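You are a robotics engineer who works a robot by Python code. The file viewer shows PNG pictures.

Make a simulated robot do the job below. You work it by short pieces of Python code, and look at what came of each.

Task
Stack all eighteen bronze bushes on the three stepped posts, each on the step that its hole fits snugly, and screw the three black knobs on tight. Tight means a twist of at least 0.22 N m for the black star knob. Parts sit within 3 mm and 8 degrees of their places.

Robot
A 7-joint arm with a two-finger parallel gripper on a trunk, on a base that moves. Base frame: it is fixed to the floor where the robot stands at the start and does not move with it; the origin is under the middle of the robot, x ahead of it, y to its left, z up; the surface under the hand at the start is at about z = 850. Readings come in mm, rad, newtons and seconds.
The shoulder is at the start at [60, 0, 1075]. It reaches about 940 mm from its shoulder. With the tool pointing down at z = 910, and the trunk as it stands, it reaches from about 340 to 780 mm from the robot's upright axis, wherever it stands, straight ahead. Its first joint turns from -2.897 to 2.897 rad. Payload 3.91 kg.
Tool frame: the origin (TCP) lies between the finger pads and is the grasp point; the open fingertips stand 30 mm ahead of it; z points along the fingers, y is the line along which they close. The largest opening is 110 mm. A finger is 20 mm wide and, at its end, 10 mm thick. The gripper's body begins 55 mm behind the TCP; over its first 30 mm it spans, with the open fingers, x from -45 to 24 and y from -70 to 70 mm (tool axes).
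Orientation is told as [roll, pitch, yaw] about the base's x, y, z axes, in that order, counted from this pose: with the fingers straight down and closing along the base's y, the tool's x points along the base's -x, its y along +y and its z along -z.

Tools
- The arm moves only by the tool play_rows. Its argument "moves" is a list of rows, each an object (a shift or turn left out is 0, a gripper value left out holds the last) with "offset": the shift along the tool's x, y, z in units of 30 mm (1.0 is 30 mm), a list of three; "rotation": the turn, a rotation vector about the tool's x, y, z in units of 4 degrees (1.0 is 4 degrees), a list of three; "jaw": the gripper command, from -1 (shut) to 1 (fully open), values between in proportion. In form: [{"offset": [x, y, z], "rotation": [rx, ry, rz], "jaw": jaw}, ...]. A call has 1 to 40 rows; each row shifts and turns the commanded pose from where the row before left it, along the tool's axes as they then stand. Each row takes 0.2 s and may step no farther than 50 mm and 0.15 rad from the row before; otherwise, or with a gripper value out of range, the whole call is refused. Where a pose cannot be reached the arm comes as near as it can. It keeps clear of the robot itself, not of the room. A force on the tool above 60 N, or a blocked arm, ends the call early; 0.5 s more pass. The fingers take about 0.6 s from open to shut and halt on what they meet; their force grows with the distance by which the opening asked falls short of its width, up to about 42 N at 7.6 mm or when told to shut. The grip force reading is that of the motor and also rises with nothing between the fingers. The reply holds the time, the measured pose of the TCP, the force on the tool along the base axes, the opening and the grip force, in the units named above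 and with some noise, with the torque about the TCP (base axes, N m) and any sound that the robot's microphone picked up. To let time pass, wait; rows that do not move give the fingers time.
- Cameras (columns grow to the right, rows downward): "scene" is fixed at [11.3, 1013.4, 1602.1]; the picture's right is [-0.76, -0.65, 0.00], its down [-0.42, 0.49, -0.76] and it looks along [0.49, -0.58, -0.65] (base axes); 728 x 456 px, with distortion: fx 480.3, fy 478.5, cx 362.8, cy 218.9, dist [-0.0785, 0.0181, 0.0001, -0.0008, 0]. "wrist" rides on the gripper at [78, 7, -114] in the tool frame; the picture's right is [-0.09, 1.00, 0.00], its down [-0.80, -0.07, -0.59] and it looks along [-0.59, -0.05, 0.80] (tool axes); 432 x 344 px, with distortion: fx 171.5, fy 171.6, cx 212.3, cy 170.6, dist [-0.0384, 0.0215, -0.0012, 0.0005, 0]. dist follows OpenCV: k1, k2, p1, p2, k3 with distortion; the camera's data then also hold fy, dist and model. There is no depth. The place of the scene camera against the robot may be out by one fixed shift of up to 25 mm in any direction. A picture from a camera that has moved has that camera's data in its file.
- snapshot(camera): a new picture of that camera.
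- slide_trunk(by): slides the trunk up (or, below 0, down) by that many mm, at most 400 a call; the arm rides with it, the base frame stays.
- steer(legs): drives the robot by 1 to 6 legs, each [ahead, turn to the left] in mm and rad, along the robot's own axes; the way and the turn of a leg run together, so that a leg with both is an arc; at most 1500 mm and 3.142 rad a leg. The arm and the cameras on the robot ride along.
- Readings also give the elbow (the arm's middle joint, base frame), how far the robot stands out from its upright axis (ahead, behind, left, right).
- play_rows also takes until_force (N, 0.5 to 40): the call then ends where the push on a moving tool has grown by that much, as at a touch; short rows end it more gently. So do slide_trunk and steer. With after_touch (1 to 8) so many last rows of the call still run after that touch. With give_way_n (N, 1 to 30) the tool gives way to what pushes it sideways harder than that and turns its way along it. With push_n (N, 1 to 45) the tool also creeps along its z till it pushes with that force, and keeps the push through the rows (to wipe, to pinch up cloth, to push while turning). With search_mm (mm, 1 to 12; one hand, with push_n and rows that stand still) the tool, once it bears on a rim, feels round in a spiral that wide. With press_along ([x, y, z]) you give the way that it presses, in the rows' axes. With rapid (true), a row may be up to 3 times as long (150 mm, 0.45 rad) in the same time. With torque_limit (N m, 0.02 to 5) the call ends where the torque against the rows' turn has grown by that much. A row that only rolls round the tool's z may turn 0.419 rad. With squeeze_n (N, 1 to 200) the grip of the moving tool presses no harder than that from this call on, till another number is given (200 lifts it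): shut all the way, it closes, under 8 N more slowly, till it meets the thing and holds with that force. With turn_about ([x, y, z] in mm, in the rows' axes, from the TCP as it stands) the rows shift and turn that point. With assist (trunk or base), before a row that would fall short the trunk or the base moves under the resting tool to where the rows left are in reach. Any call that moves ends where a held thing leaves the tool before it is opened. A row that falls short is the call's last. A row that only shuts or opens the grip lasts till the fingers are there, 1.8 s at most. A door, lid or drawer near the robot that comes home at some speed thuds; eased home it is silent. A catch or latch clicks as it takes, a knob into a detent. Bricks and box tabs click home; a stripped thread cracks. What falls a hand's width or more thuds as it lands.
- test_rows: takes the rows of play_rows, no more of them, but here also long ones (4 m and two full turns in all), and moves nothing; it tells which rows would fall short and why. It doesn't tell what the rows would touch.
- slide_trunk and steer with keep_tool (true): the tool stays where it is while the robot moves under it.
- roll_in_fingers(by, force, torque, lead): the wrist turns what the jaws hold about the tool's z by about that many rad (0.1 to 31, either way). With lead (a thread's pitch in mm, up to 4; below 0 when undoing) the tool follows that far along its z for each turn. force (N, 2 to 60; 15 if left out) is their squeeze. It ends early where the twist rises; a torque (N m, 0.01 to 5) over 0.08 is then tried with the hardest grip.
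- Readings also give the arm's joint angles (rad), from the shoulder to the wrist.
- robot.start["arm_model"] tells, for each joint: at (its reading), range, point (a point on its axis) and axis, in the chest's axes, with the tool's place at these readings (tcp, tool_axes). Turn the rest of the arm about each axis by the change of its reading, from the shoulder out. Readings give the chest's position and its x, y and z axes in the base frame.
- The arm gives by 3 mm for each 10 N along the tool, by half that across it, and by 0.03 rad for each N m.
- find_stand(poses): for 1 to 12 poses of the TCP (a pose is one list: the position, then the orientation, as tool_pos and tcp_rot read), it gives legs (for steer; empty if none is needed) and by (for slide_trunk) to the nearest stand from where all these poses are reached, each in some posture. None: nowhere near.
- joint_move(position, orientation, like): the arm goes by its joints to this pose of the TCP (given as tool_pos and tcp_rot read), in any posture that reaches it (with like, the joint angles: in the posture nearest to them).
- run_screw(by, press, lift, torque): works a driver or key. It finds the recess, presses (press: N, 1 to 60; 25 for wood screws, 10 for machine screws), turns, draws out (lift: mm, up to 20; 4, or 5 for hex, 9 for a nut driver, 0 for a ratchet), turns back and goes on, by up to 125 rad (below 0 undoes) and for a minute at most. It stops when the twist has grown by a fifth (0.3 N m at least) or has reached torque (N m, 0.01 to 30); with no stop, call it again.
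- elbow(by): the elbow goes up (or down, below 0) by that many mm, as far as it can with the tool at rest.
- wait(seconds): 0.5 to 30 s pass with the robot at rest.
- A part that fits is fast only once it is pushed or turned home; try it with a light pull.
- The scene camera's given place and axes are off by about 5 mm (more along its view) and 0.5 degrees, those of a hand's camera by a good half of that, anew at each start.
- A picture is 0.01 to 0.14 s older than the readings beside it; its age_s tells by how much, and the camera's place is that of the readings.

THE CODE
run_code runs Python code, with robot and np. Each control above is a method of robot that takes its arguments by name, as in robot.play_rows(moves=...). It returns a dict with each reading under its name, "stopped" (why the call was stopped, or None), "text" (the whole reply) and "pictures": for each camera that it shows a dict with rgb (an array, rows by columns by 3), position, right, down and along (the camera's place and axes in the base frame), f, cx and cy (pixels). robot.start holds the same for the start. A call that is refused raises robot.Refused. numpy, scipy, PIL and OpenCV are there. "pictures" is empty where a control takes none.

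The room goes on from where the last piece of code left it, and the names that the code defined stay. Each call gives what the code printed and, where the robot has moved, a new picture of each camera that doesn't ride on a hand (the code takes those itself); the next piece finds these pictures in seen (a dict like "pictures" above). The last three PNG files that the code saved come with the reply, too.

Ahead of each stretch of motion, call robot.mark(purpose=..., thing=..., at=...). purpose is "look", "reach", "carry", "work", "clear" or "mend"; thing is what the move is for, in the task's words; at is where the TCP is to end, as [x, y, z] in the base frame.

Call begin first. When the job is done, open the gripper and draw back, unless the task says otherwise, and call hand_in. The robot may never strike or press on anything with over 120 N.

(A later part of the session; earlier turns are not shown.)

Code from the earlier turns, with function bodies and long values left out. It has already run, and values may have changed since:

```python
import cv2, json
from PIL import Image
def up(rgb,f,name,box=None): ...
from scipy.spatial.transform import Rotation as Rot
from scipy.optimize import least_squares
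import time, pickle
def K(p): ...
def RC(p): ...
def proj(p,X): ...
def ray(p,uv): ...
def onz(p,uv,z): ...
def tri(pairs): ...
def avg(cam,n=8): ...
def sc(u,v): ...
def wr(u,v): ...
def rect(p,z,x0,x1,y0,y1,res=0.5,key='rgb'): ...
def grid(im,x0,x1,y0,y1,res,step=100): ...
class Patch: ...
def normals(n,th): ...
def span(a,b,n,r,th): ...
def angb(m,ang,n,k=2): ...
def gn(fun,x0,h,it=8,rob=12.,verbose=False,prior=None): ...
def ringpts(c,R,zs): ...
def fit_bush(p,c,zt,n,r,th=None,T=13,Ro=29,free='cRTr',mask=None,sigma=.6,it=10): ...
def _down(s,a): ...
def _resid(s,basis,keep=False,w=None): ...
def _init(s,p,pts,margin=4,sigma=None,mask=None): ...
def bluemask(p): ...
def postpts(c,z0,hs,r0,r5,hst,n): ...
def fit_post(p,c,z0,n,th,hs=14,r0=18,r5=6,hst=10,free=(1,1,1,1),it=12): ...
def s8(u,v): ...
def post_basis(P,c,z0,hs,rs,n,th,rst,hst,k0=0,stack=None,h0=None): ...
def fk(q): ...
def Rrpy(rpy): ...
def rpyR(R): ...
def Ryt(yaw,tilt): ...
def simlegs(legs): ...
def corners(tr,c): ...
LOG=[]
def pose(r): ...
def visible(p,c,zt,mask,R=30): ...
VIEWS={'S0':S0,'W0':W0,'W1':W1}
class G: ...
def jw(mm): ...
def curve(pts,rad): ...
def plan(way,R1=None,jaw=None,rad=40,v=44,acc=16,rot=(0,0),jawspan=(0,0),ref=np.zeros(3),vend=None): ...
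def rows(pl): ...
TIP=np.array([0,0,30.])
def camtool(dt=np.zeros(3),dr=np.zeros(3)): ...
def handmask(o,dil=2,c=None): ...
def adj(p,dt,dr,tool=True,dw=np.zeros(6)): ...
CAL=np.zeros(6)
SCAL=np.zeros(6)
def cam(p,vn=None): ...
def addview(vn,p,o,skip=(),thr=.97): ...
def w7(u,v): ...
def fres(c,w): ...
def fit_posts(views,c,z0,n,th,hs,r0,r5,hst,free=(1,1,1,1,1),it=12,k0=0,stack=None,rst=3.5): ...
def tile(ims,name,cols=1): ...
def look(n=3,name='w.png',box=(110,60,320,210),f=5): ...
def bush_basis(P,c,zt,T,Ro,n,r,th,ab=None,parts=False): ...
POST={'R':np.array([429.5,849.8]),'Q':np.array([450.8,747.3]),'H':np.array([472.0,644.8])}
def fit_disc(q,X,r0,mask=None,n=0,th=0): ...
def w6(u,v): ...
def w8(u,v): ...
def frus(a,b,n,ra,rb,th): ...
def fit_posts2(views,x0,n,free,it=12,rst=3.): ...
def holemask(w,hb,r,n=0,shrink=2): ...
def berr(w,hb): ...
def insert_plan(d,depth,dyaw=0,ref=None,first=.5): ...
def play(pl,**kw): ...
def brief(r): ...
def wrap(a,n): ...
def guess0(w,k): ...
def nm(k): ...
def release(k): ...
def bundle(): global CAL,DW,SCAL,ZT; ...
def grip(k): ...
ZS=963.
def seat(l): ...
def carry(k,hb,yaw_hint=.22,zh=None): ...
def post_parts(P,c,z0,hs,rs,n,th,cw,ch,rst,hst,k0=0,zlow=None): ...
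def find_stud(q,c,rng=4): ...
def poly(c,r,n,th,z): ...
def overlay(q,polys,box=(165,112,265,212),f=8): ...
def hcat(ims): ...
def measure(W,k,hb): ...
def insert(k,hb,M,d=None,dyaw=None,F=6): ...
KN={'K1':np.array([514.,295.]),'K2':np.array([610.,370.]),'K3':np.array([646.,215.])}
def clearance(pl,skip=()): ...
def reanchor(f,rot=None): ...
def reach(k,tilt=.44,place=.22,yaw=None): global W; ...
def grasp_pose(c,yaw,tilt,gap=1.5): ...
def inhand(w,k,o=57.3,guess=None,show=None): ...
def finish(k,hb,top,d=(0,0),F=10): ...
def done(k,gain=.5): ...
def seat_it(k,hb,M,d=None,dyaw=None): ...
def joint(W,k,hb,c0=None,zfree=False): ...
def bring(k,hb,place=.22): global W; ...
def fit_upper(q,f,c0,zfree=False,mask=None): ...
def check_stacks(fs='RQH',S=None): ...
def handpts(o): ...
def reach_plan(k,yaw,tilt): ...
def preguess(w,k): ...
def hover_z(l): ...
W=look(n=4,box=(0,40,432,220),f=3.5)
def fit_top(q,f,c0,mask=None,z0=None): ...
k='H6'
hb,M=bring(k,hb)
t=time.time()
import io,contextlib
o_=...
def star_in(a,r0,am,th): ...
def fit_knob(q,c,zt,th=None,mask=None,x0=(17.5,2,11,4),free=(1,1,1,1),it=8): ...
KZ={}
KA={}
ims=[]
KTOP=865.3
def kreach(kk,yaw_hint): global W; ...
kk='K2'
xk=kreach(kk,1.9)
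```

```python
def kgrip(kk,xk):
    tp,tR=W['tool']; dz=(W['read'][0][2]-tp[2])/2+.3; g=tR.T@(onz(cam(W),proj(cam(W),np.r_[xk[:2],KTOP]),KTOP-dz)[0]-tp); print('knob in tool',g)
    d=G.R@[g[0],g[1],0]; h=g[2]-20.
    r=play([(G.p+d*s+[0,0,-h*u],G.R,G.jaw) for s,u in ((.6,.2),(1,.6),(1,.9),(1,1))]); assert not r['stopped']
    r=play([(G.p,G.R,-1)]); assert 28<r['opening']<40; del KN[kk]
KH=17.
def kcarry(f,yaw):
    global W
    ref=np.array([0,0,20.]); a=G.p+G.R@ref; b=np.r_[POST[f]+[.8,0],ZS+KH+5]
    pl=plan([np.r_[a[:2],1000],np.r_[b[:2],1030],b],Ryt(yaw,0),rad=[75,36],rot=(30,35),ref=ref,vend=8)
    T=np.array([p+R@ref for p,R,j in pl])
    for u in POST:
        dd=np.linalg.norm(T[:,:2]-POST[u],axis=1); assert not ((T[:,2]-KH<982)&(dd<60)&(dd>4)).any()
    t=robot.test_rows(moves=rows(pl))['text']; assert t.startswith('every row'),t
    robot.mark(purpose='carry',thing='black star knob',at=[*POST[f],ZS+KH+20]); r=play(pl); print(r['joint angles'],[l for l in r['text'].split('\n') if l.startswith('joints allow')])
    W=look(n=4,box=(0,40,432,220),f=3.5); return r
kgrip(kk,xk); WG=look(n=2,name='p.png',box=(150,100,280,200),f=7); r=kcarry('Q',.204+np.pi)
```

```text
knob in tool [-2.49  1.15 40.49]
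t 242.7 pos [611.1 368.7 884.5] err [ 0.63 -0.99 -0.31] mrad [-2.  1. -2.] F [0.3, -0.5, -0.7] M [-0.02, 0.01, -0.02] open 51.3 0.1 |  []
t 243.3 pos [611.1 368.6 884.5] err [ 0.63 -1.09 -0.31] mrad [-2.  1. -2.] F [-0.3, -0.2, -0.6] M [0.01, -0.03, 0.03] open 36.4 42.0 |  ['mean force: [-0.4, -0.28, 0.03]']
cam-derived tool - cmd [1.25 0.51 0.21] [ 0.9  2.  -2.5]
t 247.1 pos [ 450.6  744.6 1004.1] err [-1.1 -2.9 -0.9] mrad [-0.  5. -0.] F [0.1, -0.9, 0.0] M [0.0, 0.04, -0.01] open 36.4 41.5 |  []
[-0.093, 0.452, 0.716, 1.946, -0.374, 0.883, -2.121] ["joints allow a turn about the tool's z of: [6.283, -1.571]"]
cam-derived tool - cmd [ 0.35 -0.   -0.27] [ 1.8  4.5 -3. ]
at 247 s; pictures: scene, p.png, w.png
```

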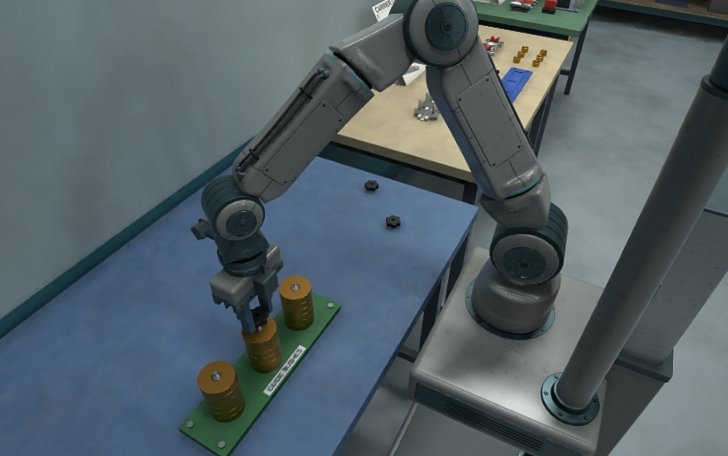

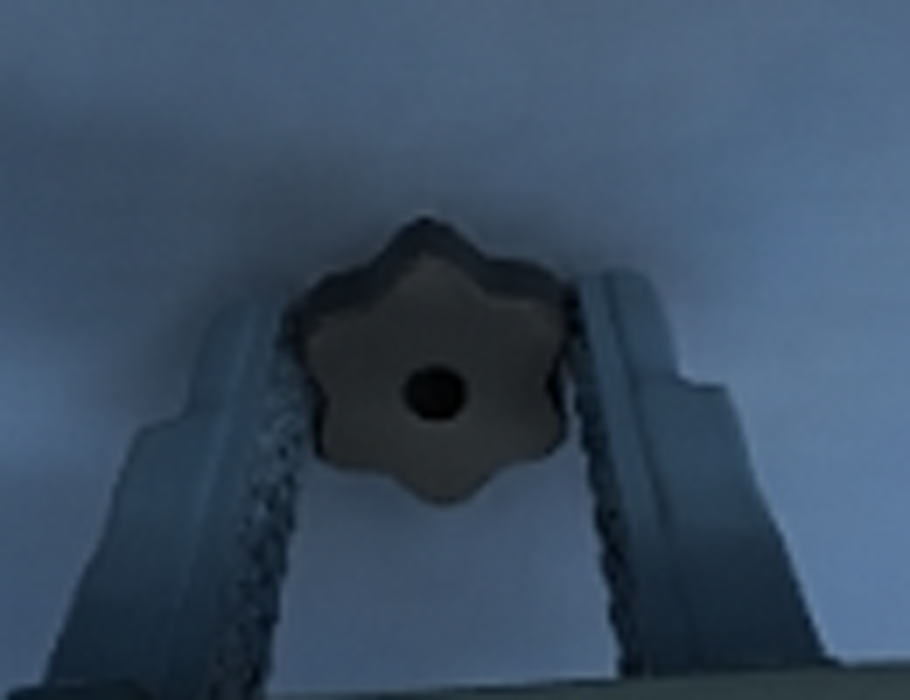

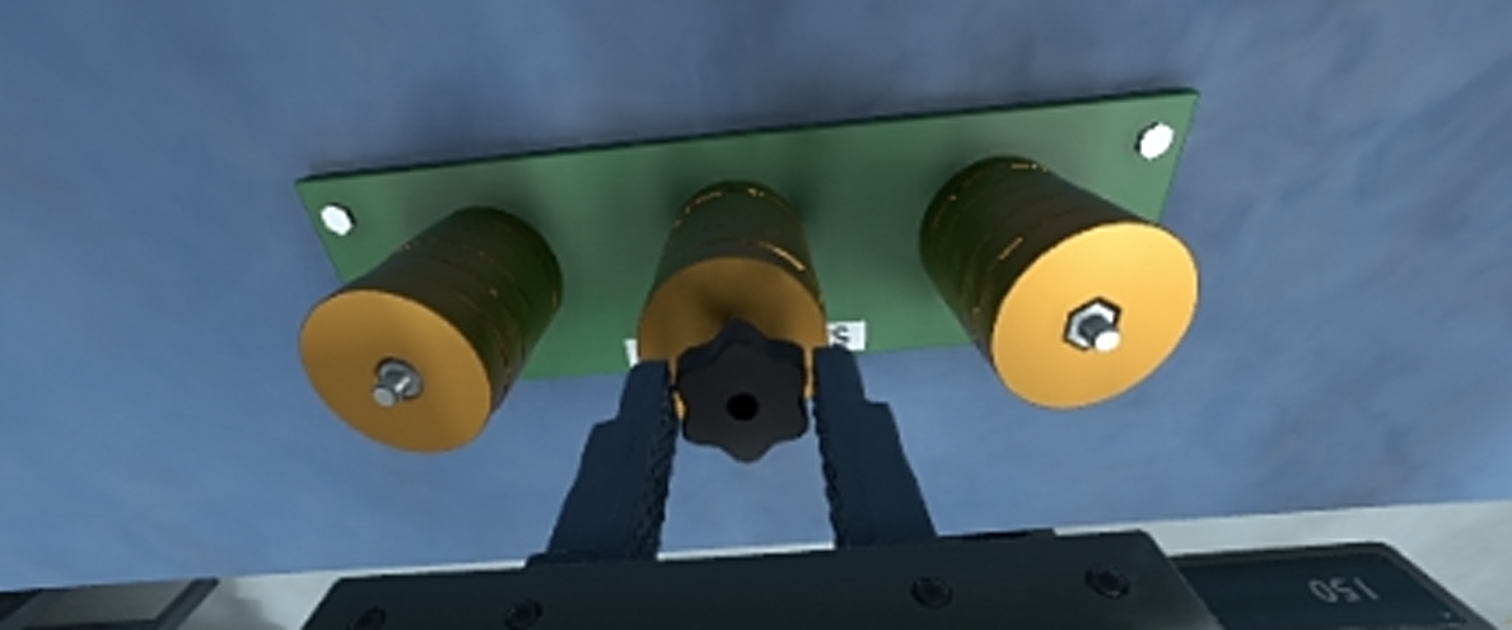

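```python
def kinhand(w,z=20.):
    q=cam(w); tp,tR=w['tool']; g=tp+tR@[0,0,z]; m=handmask(38,0,camtool(CAL[:3],CAL[3:])); yaw=rpyR(tR)[2]
    x,e,P=fit_knob(q,g[:2],g[2],yaw,mask=m,x0=(16.7,1.7,11.4,3.9),free=(0,0,0,0)); x,e,P=fit_knob(q,x[:2],g[2],x[2],mask=m,x0=x[3:]); d=fit_disc(q,np.r_[x[:2],g[2]],3.9)[0]
    print('knob',tR.T@(np.r_[x[:2],g[2]]-tp),x[3:],round(e,1),'hole',tR.T@(np.r_[d[:2],g[2]]-tp),round(d[2],2)); return tR.T@(np.r_[d[:2],g[2]]-tp)
def kmask(w):
    tp,tR=w['tool']; m=handmask(36,2,camtool(CAL[:3],CAL[3:])).astype(np.uint8); g=tp+tR@[0,0,20]
    cv2.fillConvexPoly(m,cv2.convexHull(np.round(proj(cam(w),ringpts(g,21,[g[2],g[2]-12]))).astype(np.int32)),0); return m>0
def fit_rim(q,c,mask,zt=952.7):
    P=Patch(q,ringpts(c,28.7,[zt]),3,mask=mask); U,V=np.meshgrid(np.arange(P.u0,P.u1),np.arange(P.v0,P.v1)); rr=np.linalg.norm(onz(q,np.c_[U.ravel(),V.ravel()],zt)[:,:2]-c,axis=1).reshape(U.shape)
    P.m&=rr>22; P.y=P.img[P.m]
    def fun(x,keep,w):
        a=P.at(zt,x[:2]); an=np.arctan2(a[:,1],a[:,0]); top=(np.hypot(*a.T)<x[2])*1.; ti,to,_,_=span(a,P.at(863,x[:2]),0,28.7,0); wall=((ti<1)&(to>0))*(1-top); bg=1-top-wall
        return [P.resid(angb(top,an,0,4)+[top*np.hypot(*a.T)/28]+angb(wall,an,0,2)+angb(bg,an,0,3),keep,None if w is None else w[0])]
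    x,e=gn(fun,np.r_[c,28.4],[.25,.25,0],8,rob=20); return x,e,P
kinhand(WG); kb=kinhand(W); q=cam(W); mk_=kmask(W); tp,tR=W['tool']; b=tp+tR@kb; ims=[]; cs={}; ct={}
for f in 'RQH':
    x,e,P=fit_rim(q,POST[f],mk_); cs[f]=x[:2]; print(f,x,e); ims.append(P.show(4))
    if f!='Q': x,e,P=fit_top(q,f,x[:2],mk_); print(f,x,e); ct[f]=x[:2]; ims.append(P.show(8))
tile(ims,'f.png',2)
for c in (cs,ct):
    mid=(c['R']+c['H'])/2; d=c['R']-c['H']; L=np.linalg.norm(d); m2_=q['position'][:2]+(mid-q['position'][:2])*209.8/L
    print(mid,L,'shift',mid-b[:2],m2_-b[:2])
print(b,'own',cs['Q']-b[:2])
```

```text
knob [-0.7  -0.16 20.  ] [16.91  1.76 10.86  4.06] 5.0 hole [-0.97 -0.14 20.  ] 4.07
knob [-0.67 -0.19 20.  ] [16.58  1.87 11.47  4.09] 5.5 hole [-1.01 -0.2  20.  ] 4.06
R [428.88 853.42  28.4 ] 3.5697981975546136
R [428.95 852.81 428.97 852.91  10.68] 10.732269734362784
Q [449.92 750.56  28.4 ] 13.322716252124758
H [471.34 647.83  28.4 ] 4.179793777463375
H [470.75 647.85 471.26 647.84   9.58] 8.206248235525056
[450.11 750.62] 209.92685534589387 shift [-0.81  3.09] [-0.77  3.09]
[449.85 750.33] 209.18649729556398 shift [-1.08  2.8 ] [-1.32  2.78]
[450.93 747.53 984.73] own [-1.01  3.03]
at 247 s; pictures: f.png
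```

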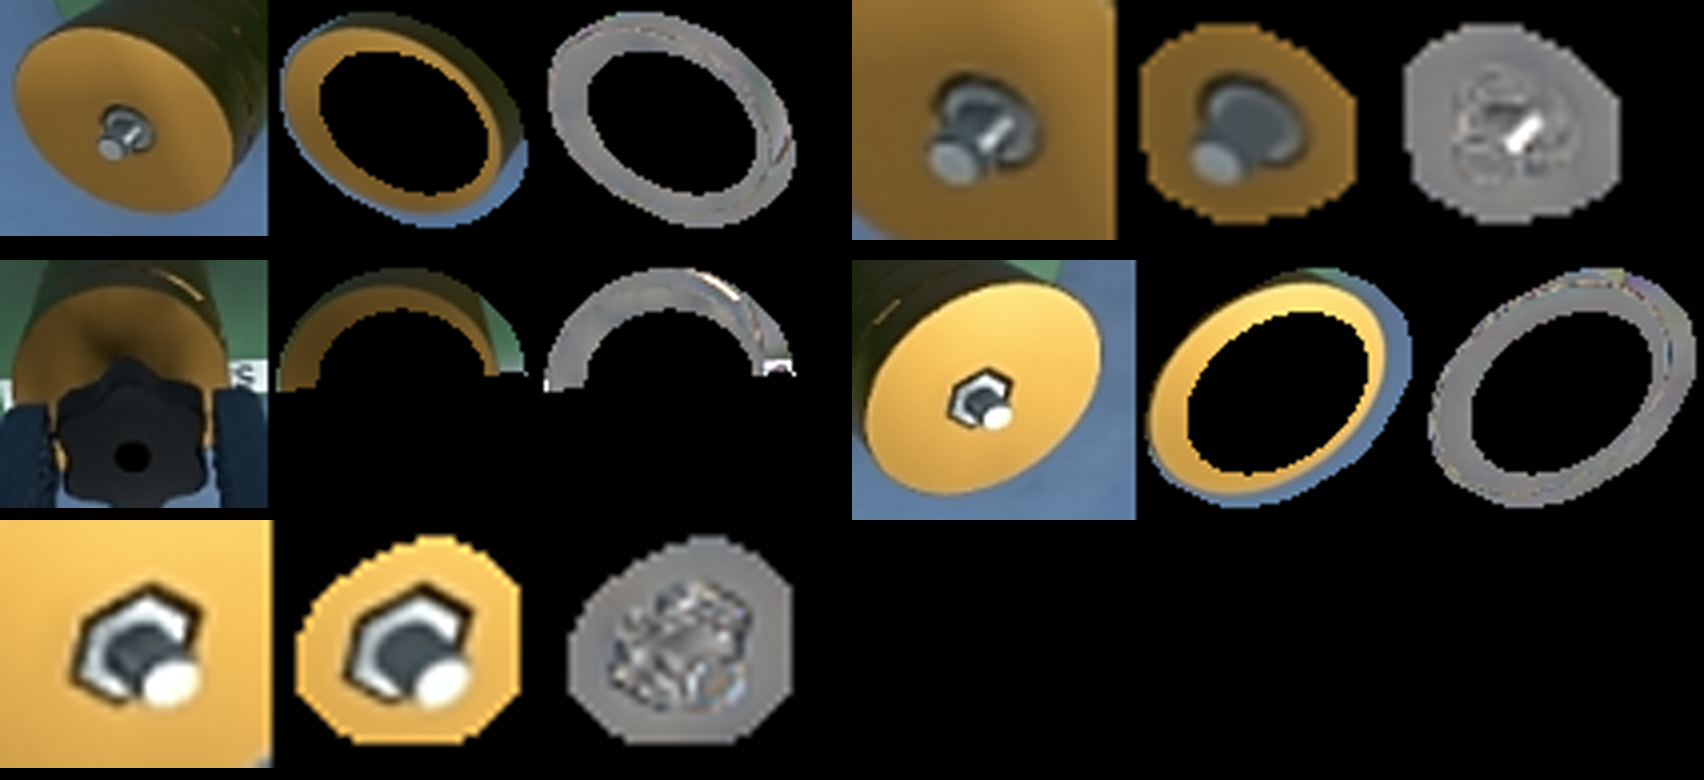

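```python
def kset(d):
    r=play([(G.p+[d[0]*s,d[1]*s,-z],G.R,G.jaw) for s,z in ((.8,.5),(1,1.7),(1,3),(1,4.2),(1,5.4),(1,6.6),(1,7.8),(1,9),(1,10.2))],until_force=5); return r
r=kset((-1.45,2.9))
W=look(n=2,box=(0,40,432,220),f=3.5)
def krel(W,fs='Q',own='Q'):
    kb=kinhand(W)+[.5,0,0]; q=cam(W); mk_=kmask(W); tp,tR=W['tool']; b=tp+tR@kb; o={}
    for f in fs:
        x,e,P=fit_rim(q,POST[f],mk_); o[f]=x[:2]; print(f,x[:2],round(e,1),'shift',x[:2]-(POST[f]-POST[own])-b[:2])
    print('knob top',b); return b,o
krel(W,'RQH')
```

```text
t 249.3 pos [449.6 750.  999. ] err [-0.65 -0.4   0.  ] mrad [-4.  5. -1.] F [-0.3, -2.3, 2.0] M [-0.11, 0.01, -0.02] open 36.4 42.1 | stopped in row 9: the force on the tool changed by as much as was asked []
cam-derived tool - cmd [-1.1   0.21 -1.12] [-4.1  7.  -4. ]
knob [-0.7 -0.2 20. ] [16.59  1.93 11.67  4.09] 5.4 hole [-1.02 -0.18 20.01] 4.08
R [427.47 851.97] 4.3 shift [ 0.21 -1.53]
Q [448.47 749.52] 12.2 shift [ 0.   -1.08]
H [469.9 646.8] 4.2 shift [ 0.84 -1.2 ]
knob top [448.46 750.6  977.88]
at 249 s; pictures: scene, w.png
```

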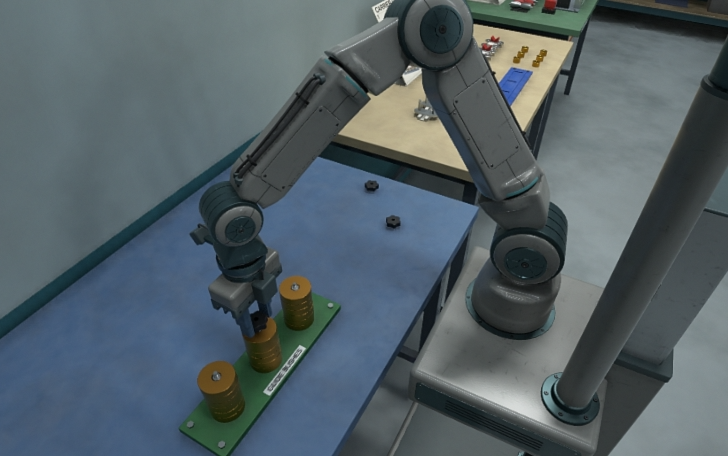

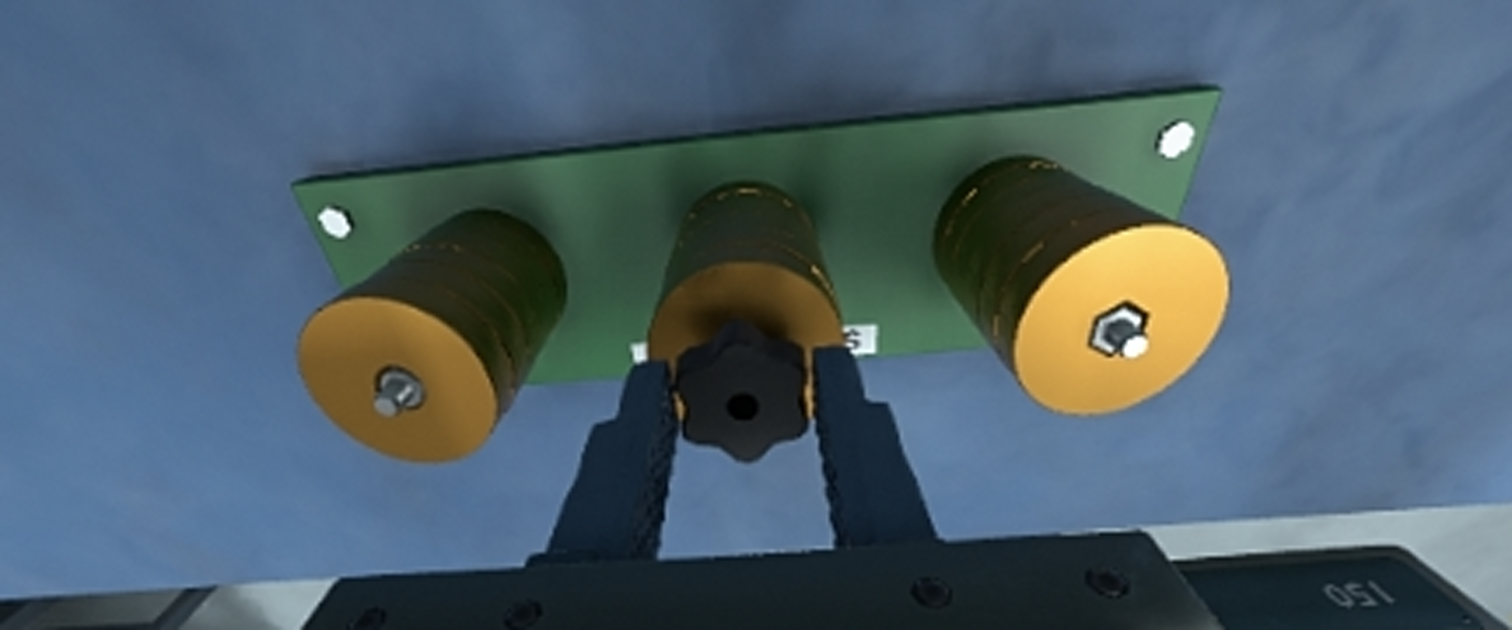

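```python
def Rz(a): return Rot.from_rotvec([0,0,a]).as_matrix()
def stroke_plan(ang,d=(0,0),lead=0,jaw=None,step=.41,pre=0):
    n=int(np.ceil(abs(ang)/step)); j=G.jaw if jaw is None else jaw
    return [(G.p+[d[0],d[1],0],G.R,j)]*pre+[(G.p+[d[0],d[1],-lead*ang*i/n/2/np.pi],G.R@Rz(ang*i/n),j) for i in range(1,n+1)]
robot.mark(purpose='work',thing='black star knob',at=[*POST['Q'],990])
r=play(stroke_plan(4.1,(.1,-1.0),pre=2),push_n=5,torque_limit=.18); print(r['text'])
W=look(n=2,box=(0,40,432,220),f=3.5); krel(W,'Q')
```

```text
t 252.7 pos [448.9 748.2 993.3] err [-1.45 -1.2  -5.7 ] mrad [-1. -1. -6.] F [0.3, -7.0, 3.8] M [-0.05, 0.06, 0.04] open 36.4 41.8 |  []
time: 252.7
tool_pos: [448.9, 748.2, 993.3]
tcp_rot: [0.0, -0.002, -0.76]
contact_force: [0.3, -7.0, 3.8]
ft_torque: [-0.05, 0.06, 0.04]
opening: 36.4
gripper_force: 41.8
joint angles: [-0.838, 0.391, -0.192, 1.951, 0.094, 0.808, 1.574]
elbow: [258.7, 545.2, 1414.5]
joints allow a turn about the tool's z of: [2.269, -5.585]
trunk travel left (down, up): [-522.0, 88.0]
robot x, y, heading: [108.3, 378.2, 0.22]
stands out: [475.0, 257.0, 380.0, 258.0]
chest position: [106.8, 378.1, 1076.3]
chest axes: [[0.9755, 0.2199, 0.0003], [-0.2199, 0.9755, 0.0007], [-0.0002, -0.0007, 1.0]]
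cam-derived tool - cmd [-0.67 -0.99 -5.87] [-2.3 -1.9 -6.7]
knob [-0.72 -0.24 20.  ] [16.68  1.83 11.91  4.  ] 13.6 hole [-0.99 -0.22 20.  ] 3.92
Q [449.6  748.11] 5.8 shift [-0.32  0.24]
knob top [449.91 747.87 973.13]
at 253 s; pictures: scene, w.png
```

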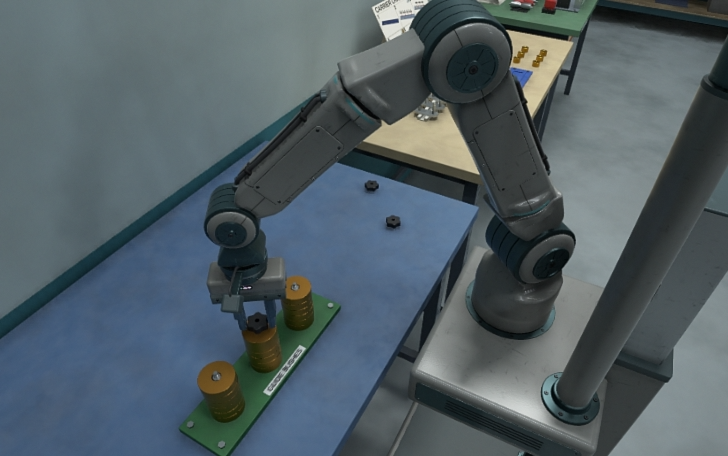

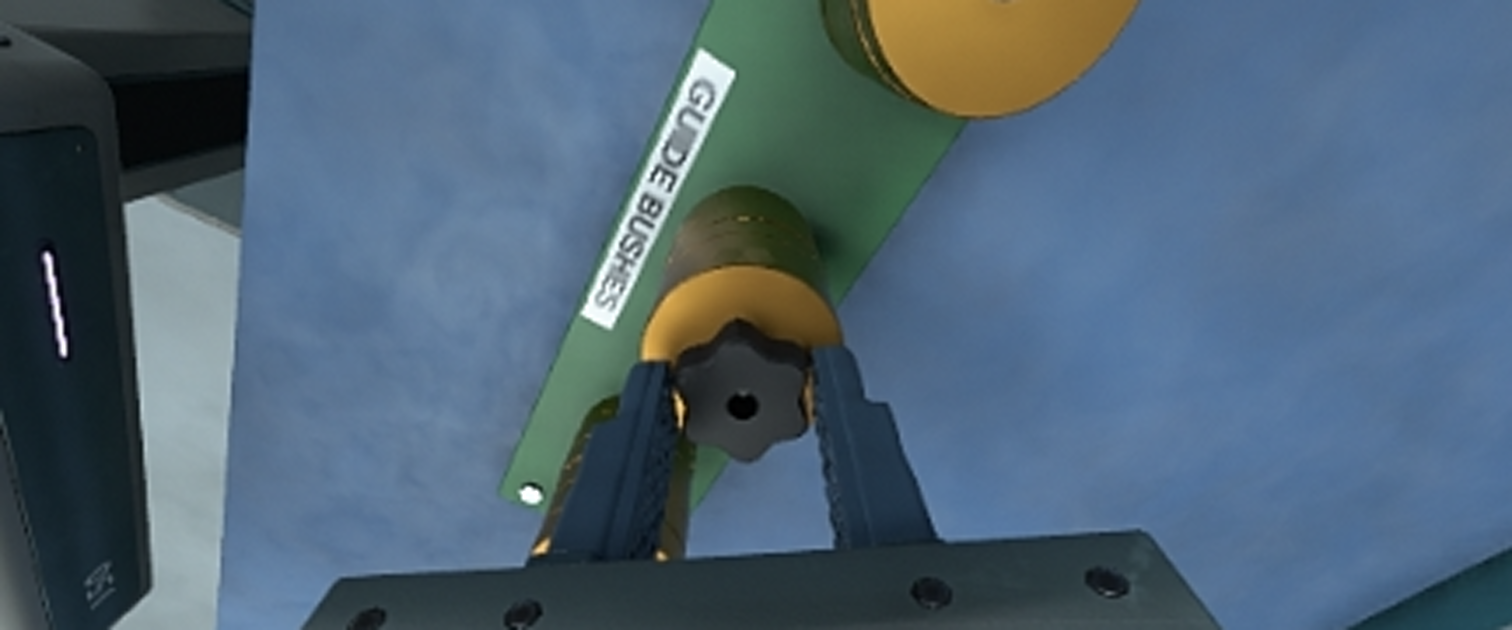

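```python
r=robot.roll_in_fingers(by=31,force=15,torque=.32,lead=1.25); LOG.append(r); G.r=r; print(r['text'])
G.p,G.R=pose(r); G.jaw=jw(r['opening'])
W=look(n=2,box=(130,80,300,200),f=7)
S=avg('scene',1); up(S['rgb'],8,'s.png',(180,265,330,430))
```

```text
time: 314.4
tool_pos: [449.9, 749.2, 990.5]
tcp_rot: [-0.001, 0.01, -0.137]
contact_force: [-0.3, -0.3, 0.1]
mean force: [-0.64, 0.4, -0.13]
ft_torque: [-0.02, 0.03, 0.03]
opening: 55.7
gripper_force: 0.1
joint angles: [-0.922, 0.407, -0.304, 1.951, 0.175, 0.815, 0.88]
elbow: [253.4, 556.9, 1410.6]
trunk travel left (down, up): [-521.0, 89.0]
robot x, y, heading: [108.3, 378.2, 0.22]
stands out: [477.0, 257.0, 346.0, 258.0]
chest position: [107.1, 379.1, 1077.3]
chest axes: [[0.9755, 0.2201, 0.0], [-0.2201, 0.9755, -0.0002], [0.0, 0.0002, 1.0]]
fingers rolled: 22.34
strokes: 10
stopped: the twist at the wrist rose to the torque asked for
cam-derived tool - cmd [ 0.77 -0.41  0.56] [-2.6 -1.1 -2.5]
at 314 s; pictures: scene, w.png, s.png
```

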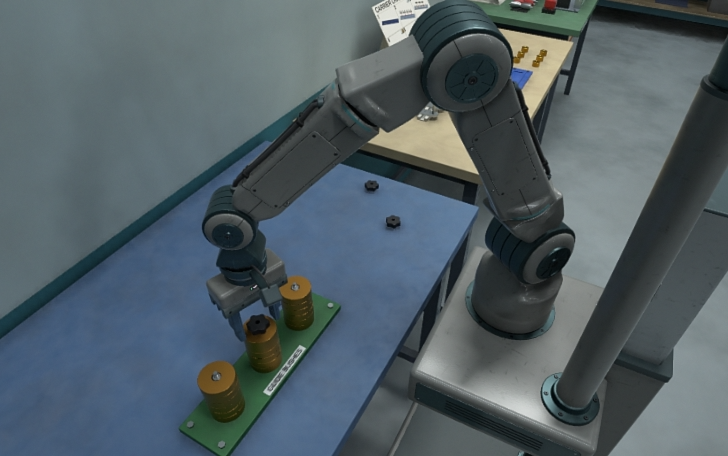

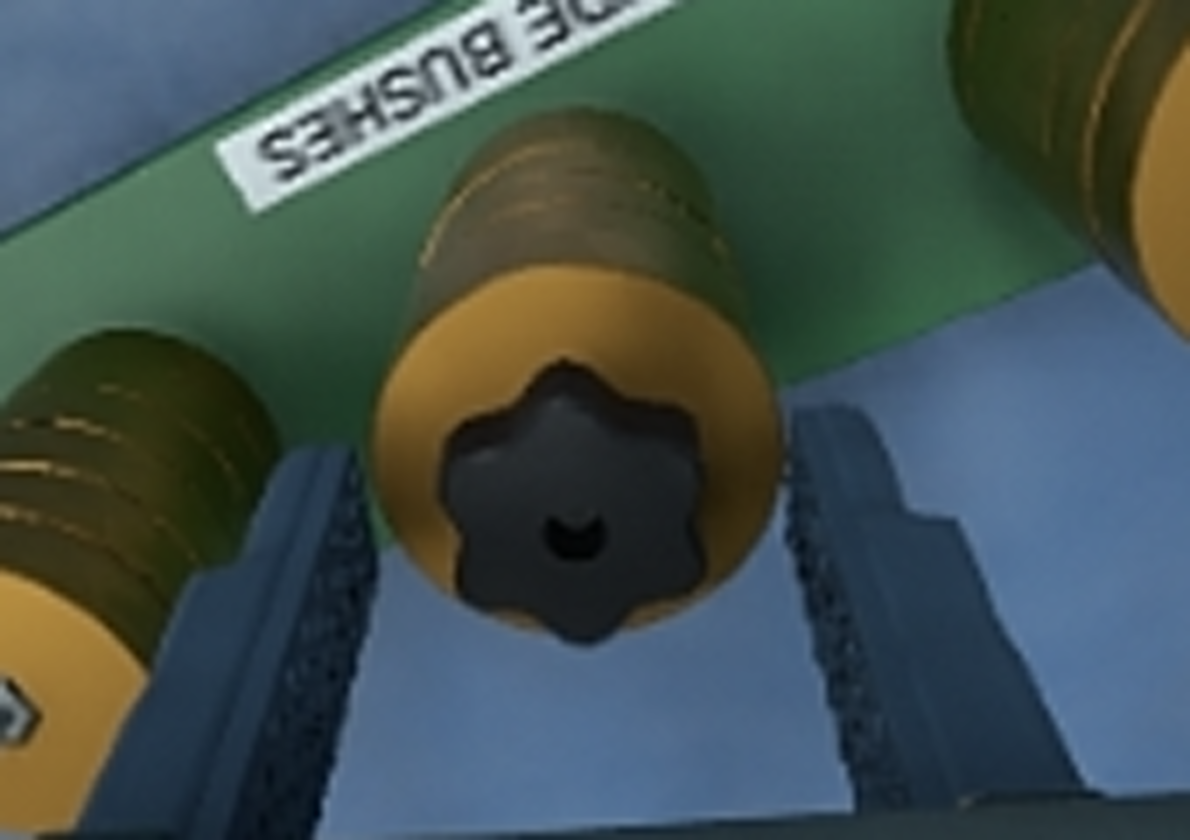

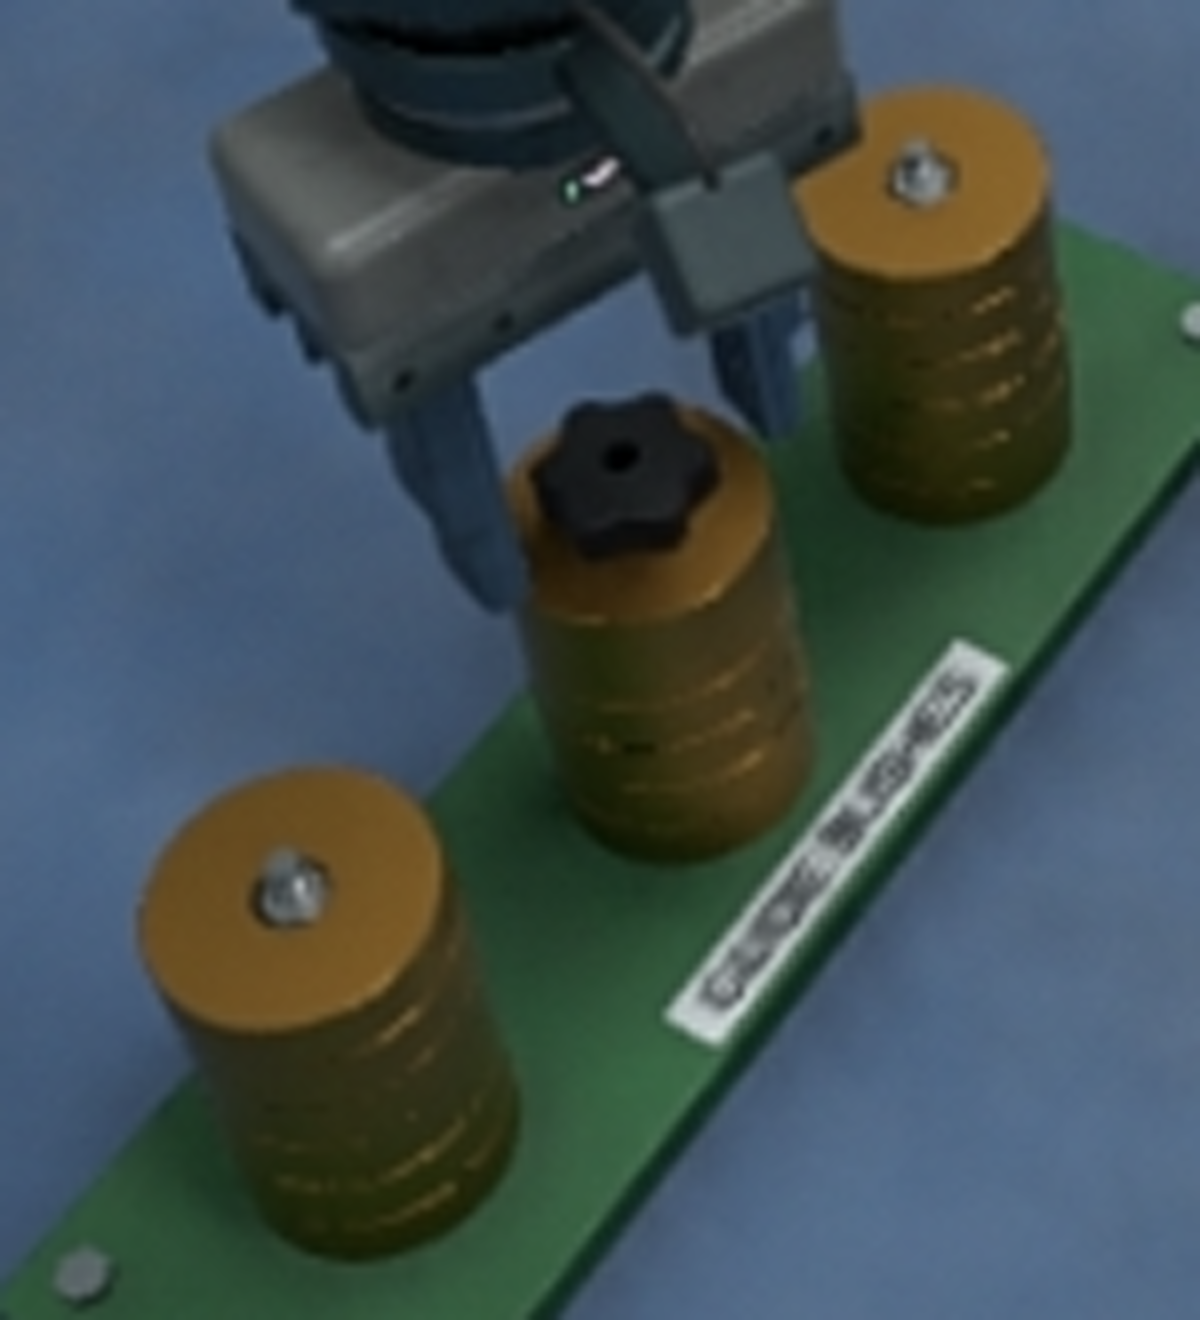

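```python
def knob_check(S,f):
    q=cam(S); m=np.ones((456,728),np.uint8); cv2.fillConvexPoly(m,cv2.convexHull(np.round(proj(q,ringpts(POST[f],22,[970,957]))).astype(np.int32)),0)
    c,e,_=fit_rim(q,POST[f],m>0); x,e2,P=fit_knob(q,c[:2],969,x0=(16.6,1.8,11.5,3.7),free=(0,0,0,0)); u=proj(q,[*x[:2],969])[0]
    res=least_squares(lambda z:proj(q,[*c[:2],z[0]])[0]-u,[969.]); print(f,'stack',c[:2],'knob top above bush',res.x-952.7,'px off',res.fun,round(e2,1))
knob_check(S,'Q')
def sync(W): G.p=(W['tool'][0]+W['read'][0])/2; G.R=Rot.from_matrix([W['tool'][1],W['read'][1]]).mean().as_matrix()
sync(W)
KON=['Q']
_cl=clearance
def clearance(pl,skip=()):
    best=_cl(pl,skip); seq=[(G.p,G.R,G.jaw)]+list(pl)
    for i,(a,b) in enumerate(zip(seq[:-1],seq[1:])):
        A=a[0]+handpts((a[2]+1)*55)@a[1].T; Bp=b[0]+handpts((b[2]+1)*55)@b[1].T; X=np.vstack([A+(Bp-A)*t for t in (.25,.5,.75,1)])
        for f in KON:
            d=np.maximum(np.linalg.norm(X[:,:2]-POST[f],axis=1)-19,X[:,2]-970).min()
            if d<best[0]: best=(round(float(d),1),'knob '+f,i)
    return best
kk='K3'; xk=kreach(kk,.9)
```

```text
Q stack [449.16 748.15] knob top above bush [18.07] px off [ 0.23 -0.05] 5.4
K3 yaw 0.58 clear (6.0, 'K3', 19) every row is in reach 20
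t 318.9 pos [652.3 215.4 906. ] err [2.7 2.1 0.7] mrad [-6. -0.  3.] F [0.8, -0.7, 1.1] M [0.01, 0.02, -0.04] open 52.6 0.0 |  []
cam-derived tool - cmd [3.39 2.08 0.84] [-5.1 -0.4  4.8]
[650.74 214.09  -0.47  16.88   1.67  11.13   4.02] -0.05926149866953498 4.355926931313032 in tool [ 2.49  0.36 40.85] [0.283, 0.693, -0.386, 1.784, 0.361, 0.735, -1.223]
at 319 s; pictures: scene, p.png, f.png
```

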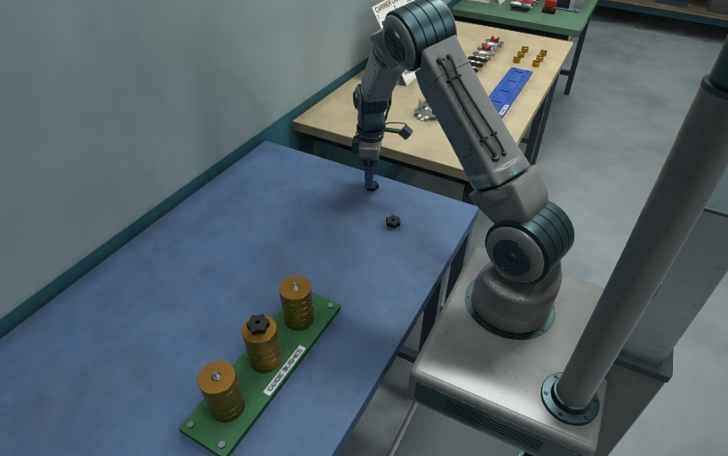

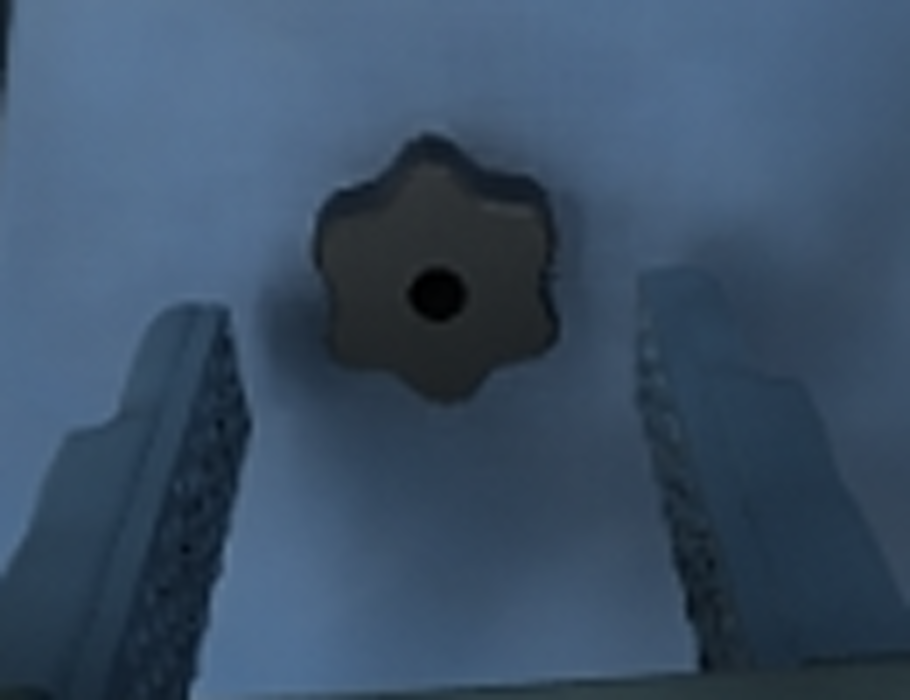

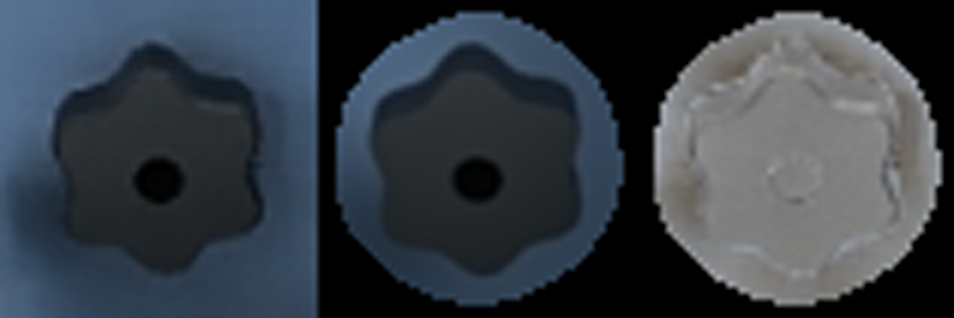

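```python
def kgrip(kk,xk):
    tp,tR=W['tool']; dz=(W['read'][0][2]-tp[2])/2+.3; g=tR.T@(onz(cam(W),proj(cam(W),np.r_[xk[:2],KTOP]),KTOP-dz)[0]-tp); print('knob in tool',g)
    Rw=G.R.copy(); sync(W); G.R=Rot.from_rotvec(.75*Rot.from_matrix(G.R@Rw.T).as_rotvec()).as_matrix()@Rw
    d=G.R@g; h=g[2]-20.; d[2]=0
    r=play([(G.p+d*s+[0,0,-h*u],Rw,G.jaw) for s,u in ((.6,.2),(1,.6),(1,.9),(1,1))]); assert not r['stopped']
    r=play([(G.p,G.R,-1)]); assert 28<r['opening']<40; del KN[kk]
kgrip(kk,xk); zg=G.r['tool_pos'][2]; r=kcarry('R',2.95)
b,o=krel(W,'RQ','R'); print(zg-KTOP,np.linalg.norm(o['R']-o['Q']))
knob_check2=None
q=cam(W); m=kmask(W).astype(np.uint8); x,e,P=fit_knob(q,o['Q'],969.5,mask=m>0,x0=(16.7,1.75,11.4,4),free=(0,0,0,0)); u=proj(q,[*x[:2],969.5])[0]
cv2.fillConvexPoly(m,cv2.convexHull(np.round(proj(q,ringpts(x[:2],20.5,[970,957]))).astype(np.int32)),0); c,e2,P2=fit_rim(q,o['Q'],m>0); print('Q rim',c,np.linalg.norm(c[:2]-o['R']),c[:2]+104.9*np.array([-np.sin(.2045),np.cos(.2045)])-b[:2])
res=least_squares(lambda z:proj(q,[*c[:2],z[0]])[0]-u,[969.]); print('knob top above bush',res.x-952.7,res.fun); tile([P.show(5),P2.show(5)],'f.png')
```

```text
knob in tool [ 2.37  0.34 41.08]
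t 320.1 pos [649.3 211.2 885.6] err [-1.19 -3.    0.6 ] mrad [3. 6. 4.] F [0.4, -0.8, 0.4] M [0.01, 0.02, 0.0] open 52.6 0.1 |  []
t 321.6 pos [649.4 213.5 885.2] err [-1.09 -0.7   0.2 ] mrad [5. 2. 3.] F [1.7, -0.5, 0.9] M [-0.01, 0.01, 0.03] open 36.6 41.7 |  ['mean force: [-0.1, 0.14, 0.21]']
t 327.3 pos [ 427.1  848.7 1007.9] err [-3.4 -1.7  2.9] mrad [-1.  4. -3.] F [-1.0, 0.4, 0.8] M [0.0, -0.04, 0.01] open 36.6 42.1 |  []
[-0.623, 0.534, 0.278, 1.677, -0.168, 0.956, -1.765] ["joints allow a turn about the tool's z of: [5.76, -1.92]"]
cam-derived tool - cmd [-2.12  1.14  2.19] [-0.6  4.  -2.7]
knob [-0.15 -0.24 20.  ] [16.63  1.83 11.08  4.04] 6.3 hole [-0.61 -0.15 20.  ] 3.99
R [428.35 853.43] 3.3 shift [0.13 1.74]
Q [449.65 749.82] 28.7 shift [0.23 1.02]
knob top [428.22 851.7  987.19]
19.90000000000009 105.78270416042429
Q rim [448.81 751.31  28.4 ] 104.1559410016571 [-0.71  2.32]
knob top above bush [17.32] [-0.2   0.44]
at 327 s; pictures: scene, w.png, f.png
```

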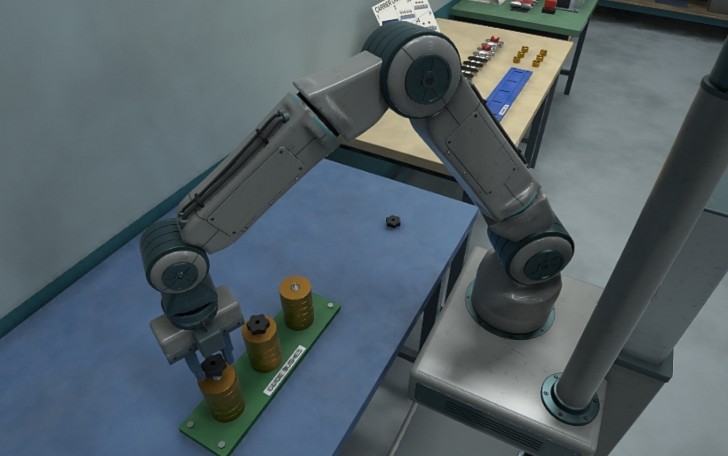

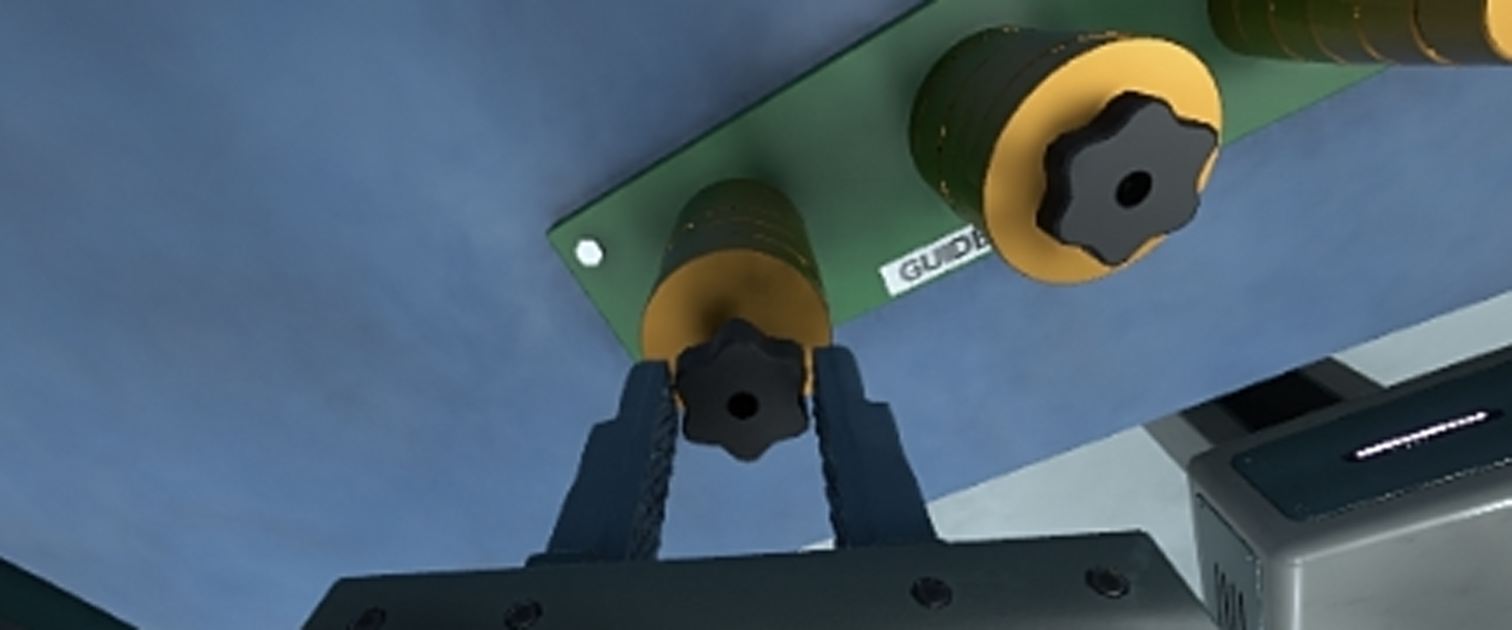

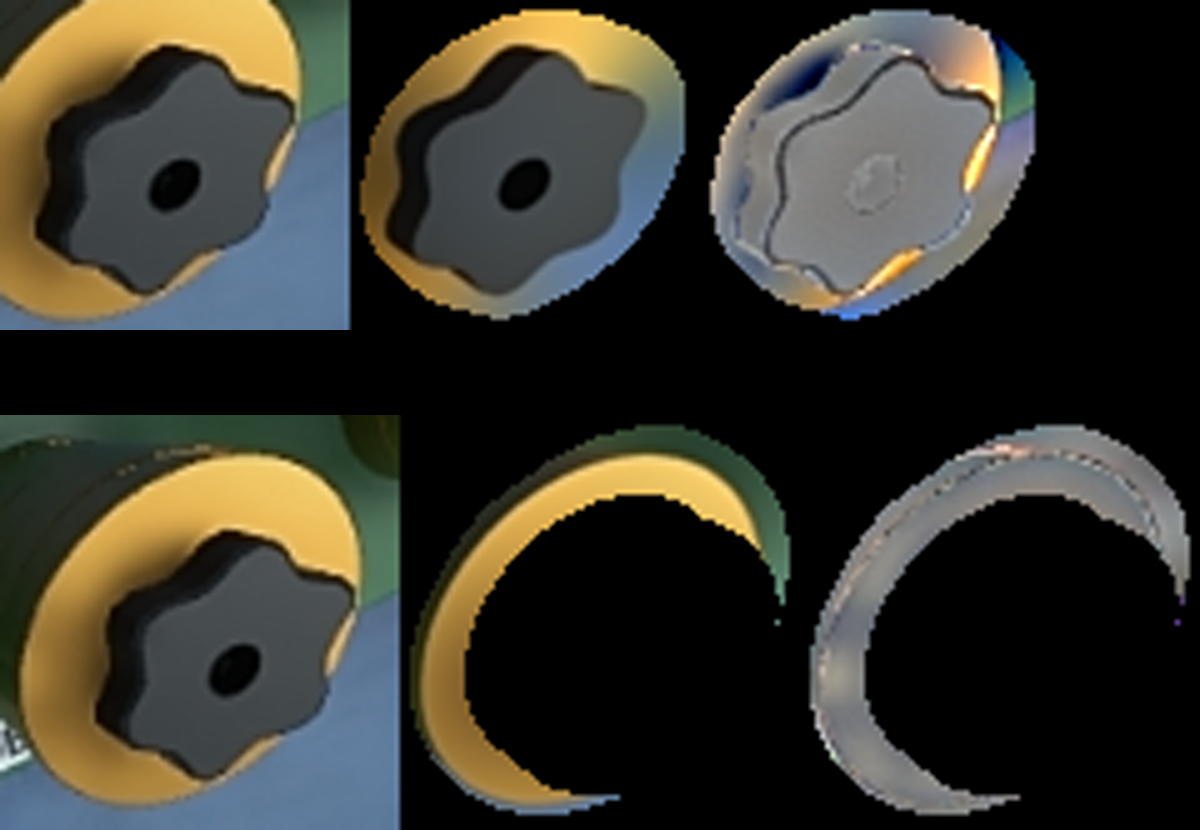

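```python
def kset(d,top):
    zs=[z for z in (986,984,982.3,980.8,979.4,978,976.5,975,973.6,972.2,971) if z<top-.3]
    return play([(G.p+[d[0],d[1],z-top],G.R,G.jaw) for z in zs],until_force=6)
r=kset((-.3,1.6),987.5)
W=look(n=2,box=(0,40,432,220),f=3.5); b,o=krel(W,'R','R')
```

```text
t 329.9 pos [428.3 851.9 994.5] err [-1.9 -0.1  0. ] mrad [-1.  4. -3.] F [-1.4, 1.0, 0.6] M [-0.01, -0.03, -0.03] open 36.5 41.7 | stopped in row 11: the force on the tool changed by as much as was asked []
cam-derived tool - cmd [-1.62  0.84  1.1 ] [ 2.4  5.9 -3.5]
knob [-0.06 -0.11 20.  ] [16.56  1.85 11.41  4.01] 6.0 hole [-0.57 -0.19 20.  ] 4.01
R [428.28 853.  ] 4.4 shift [-0.15 -0.08]
knob top [428.43 853.09 975.6 ]
at 330 s; pictures: scene, w.png
```

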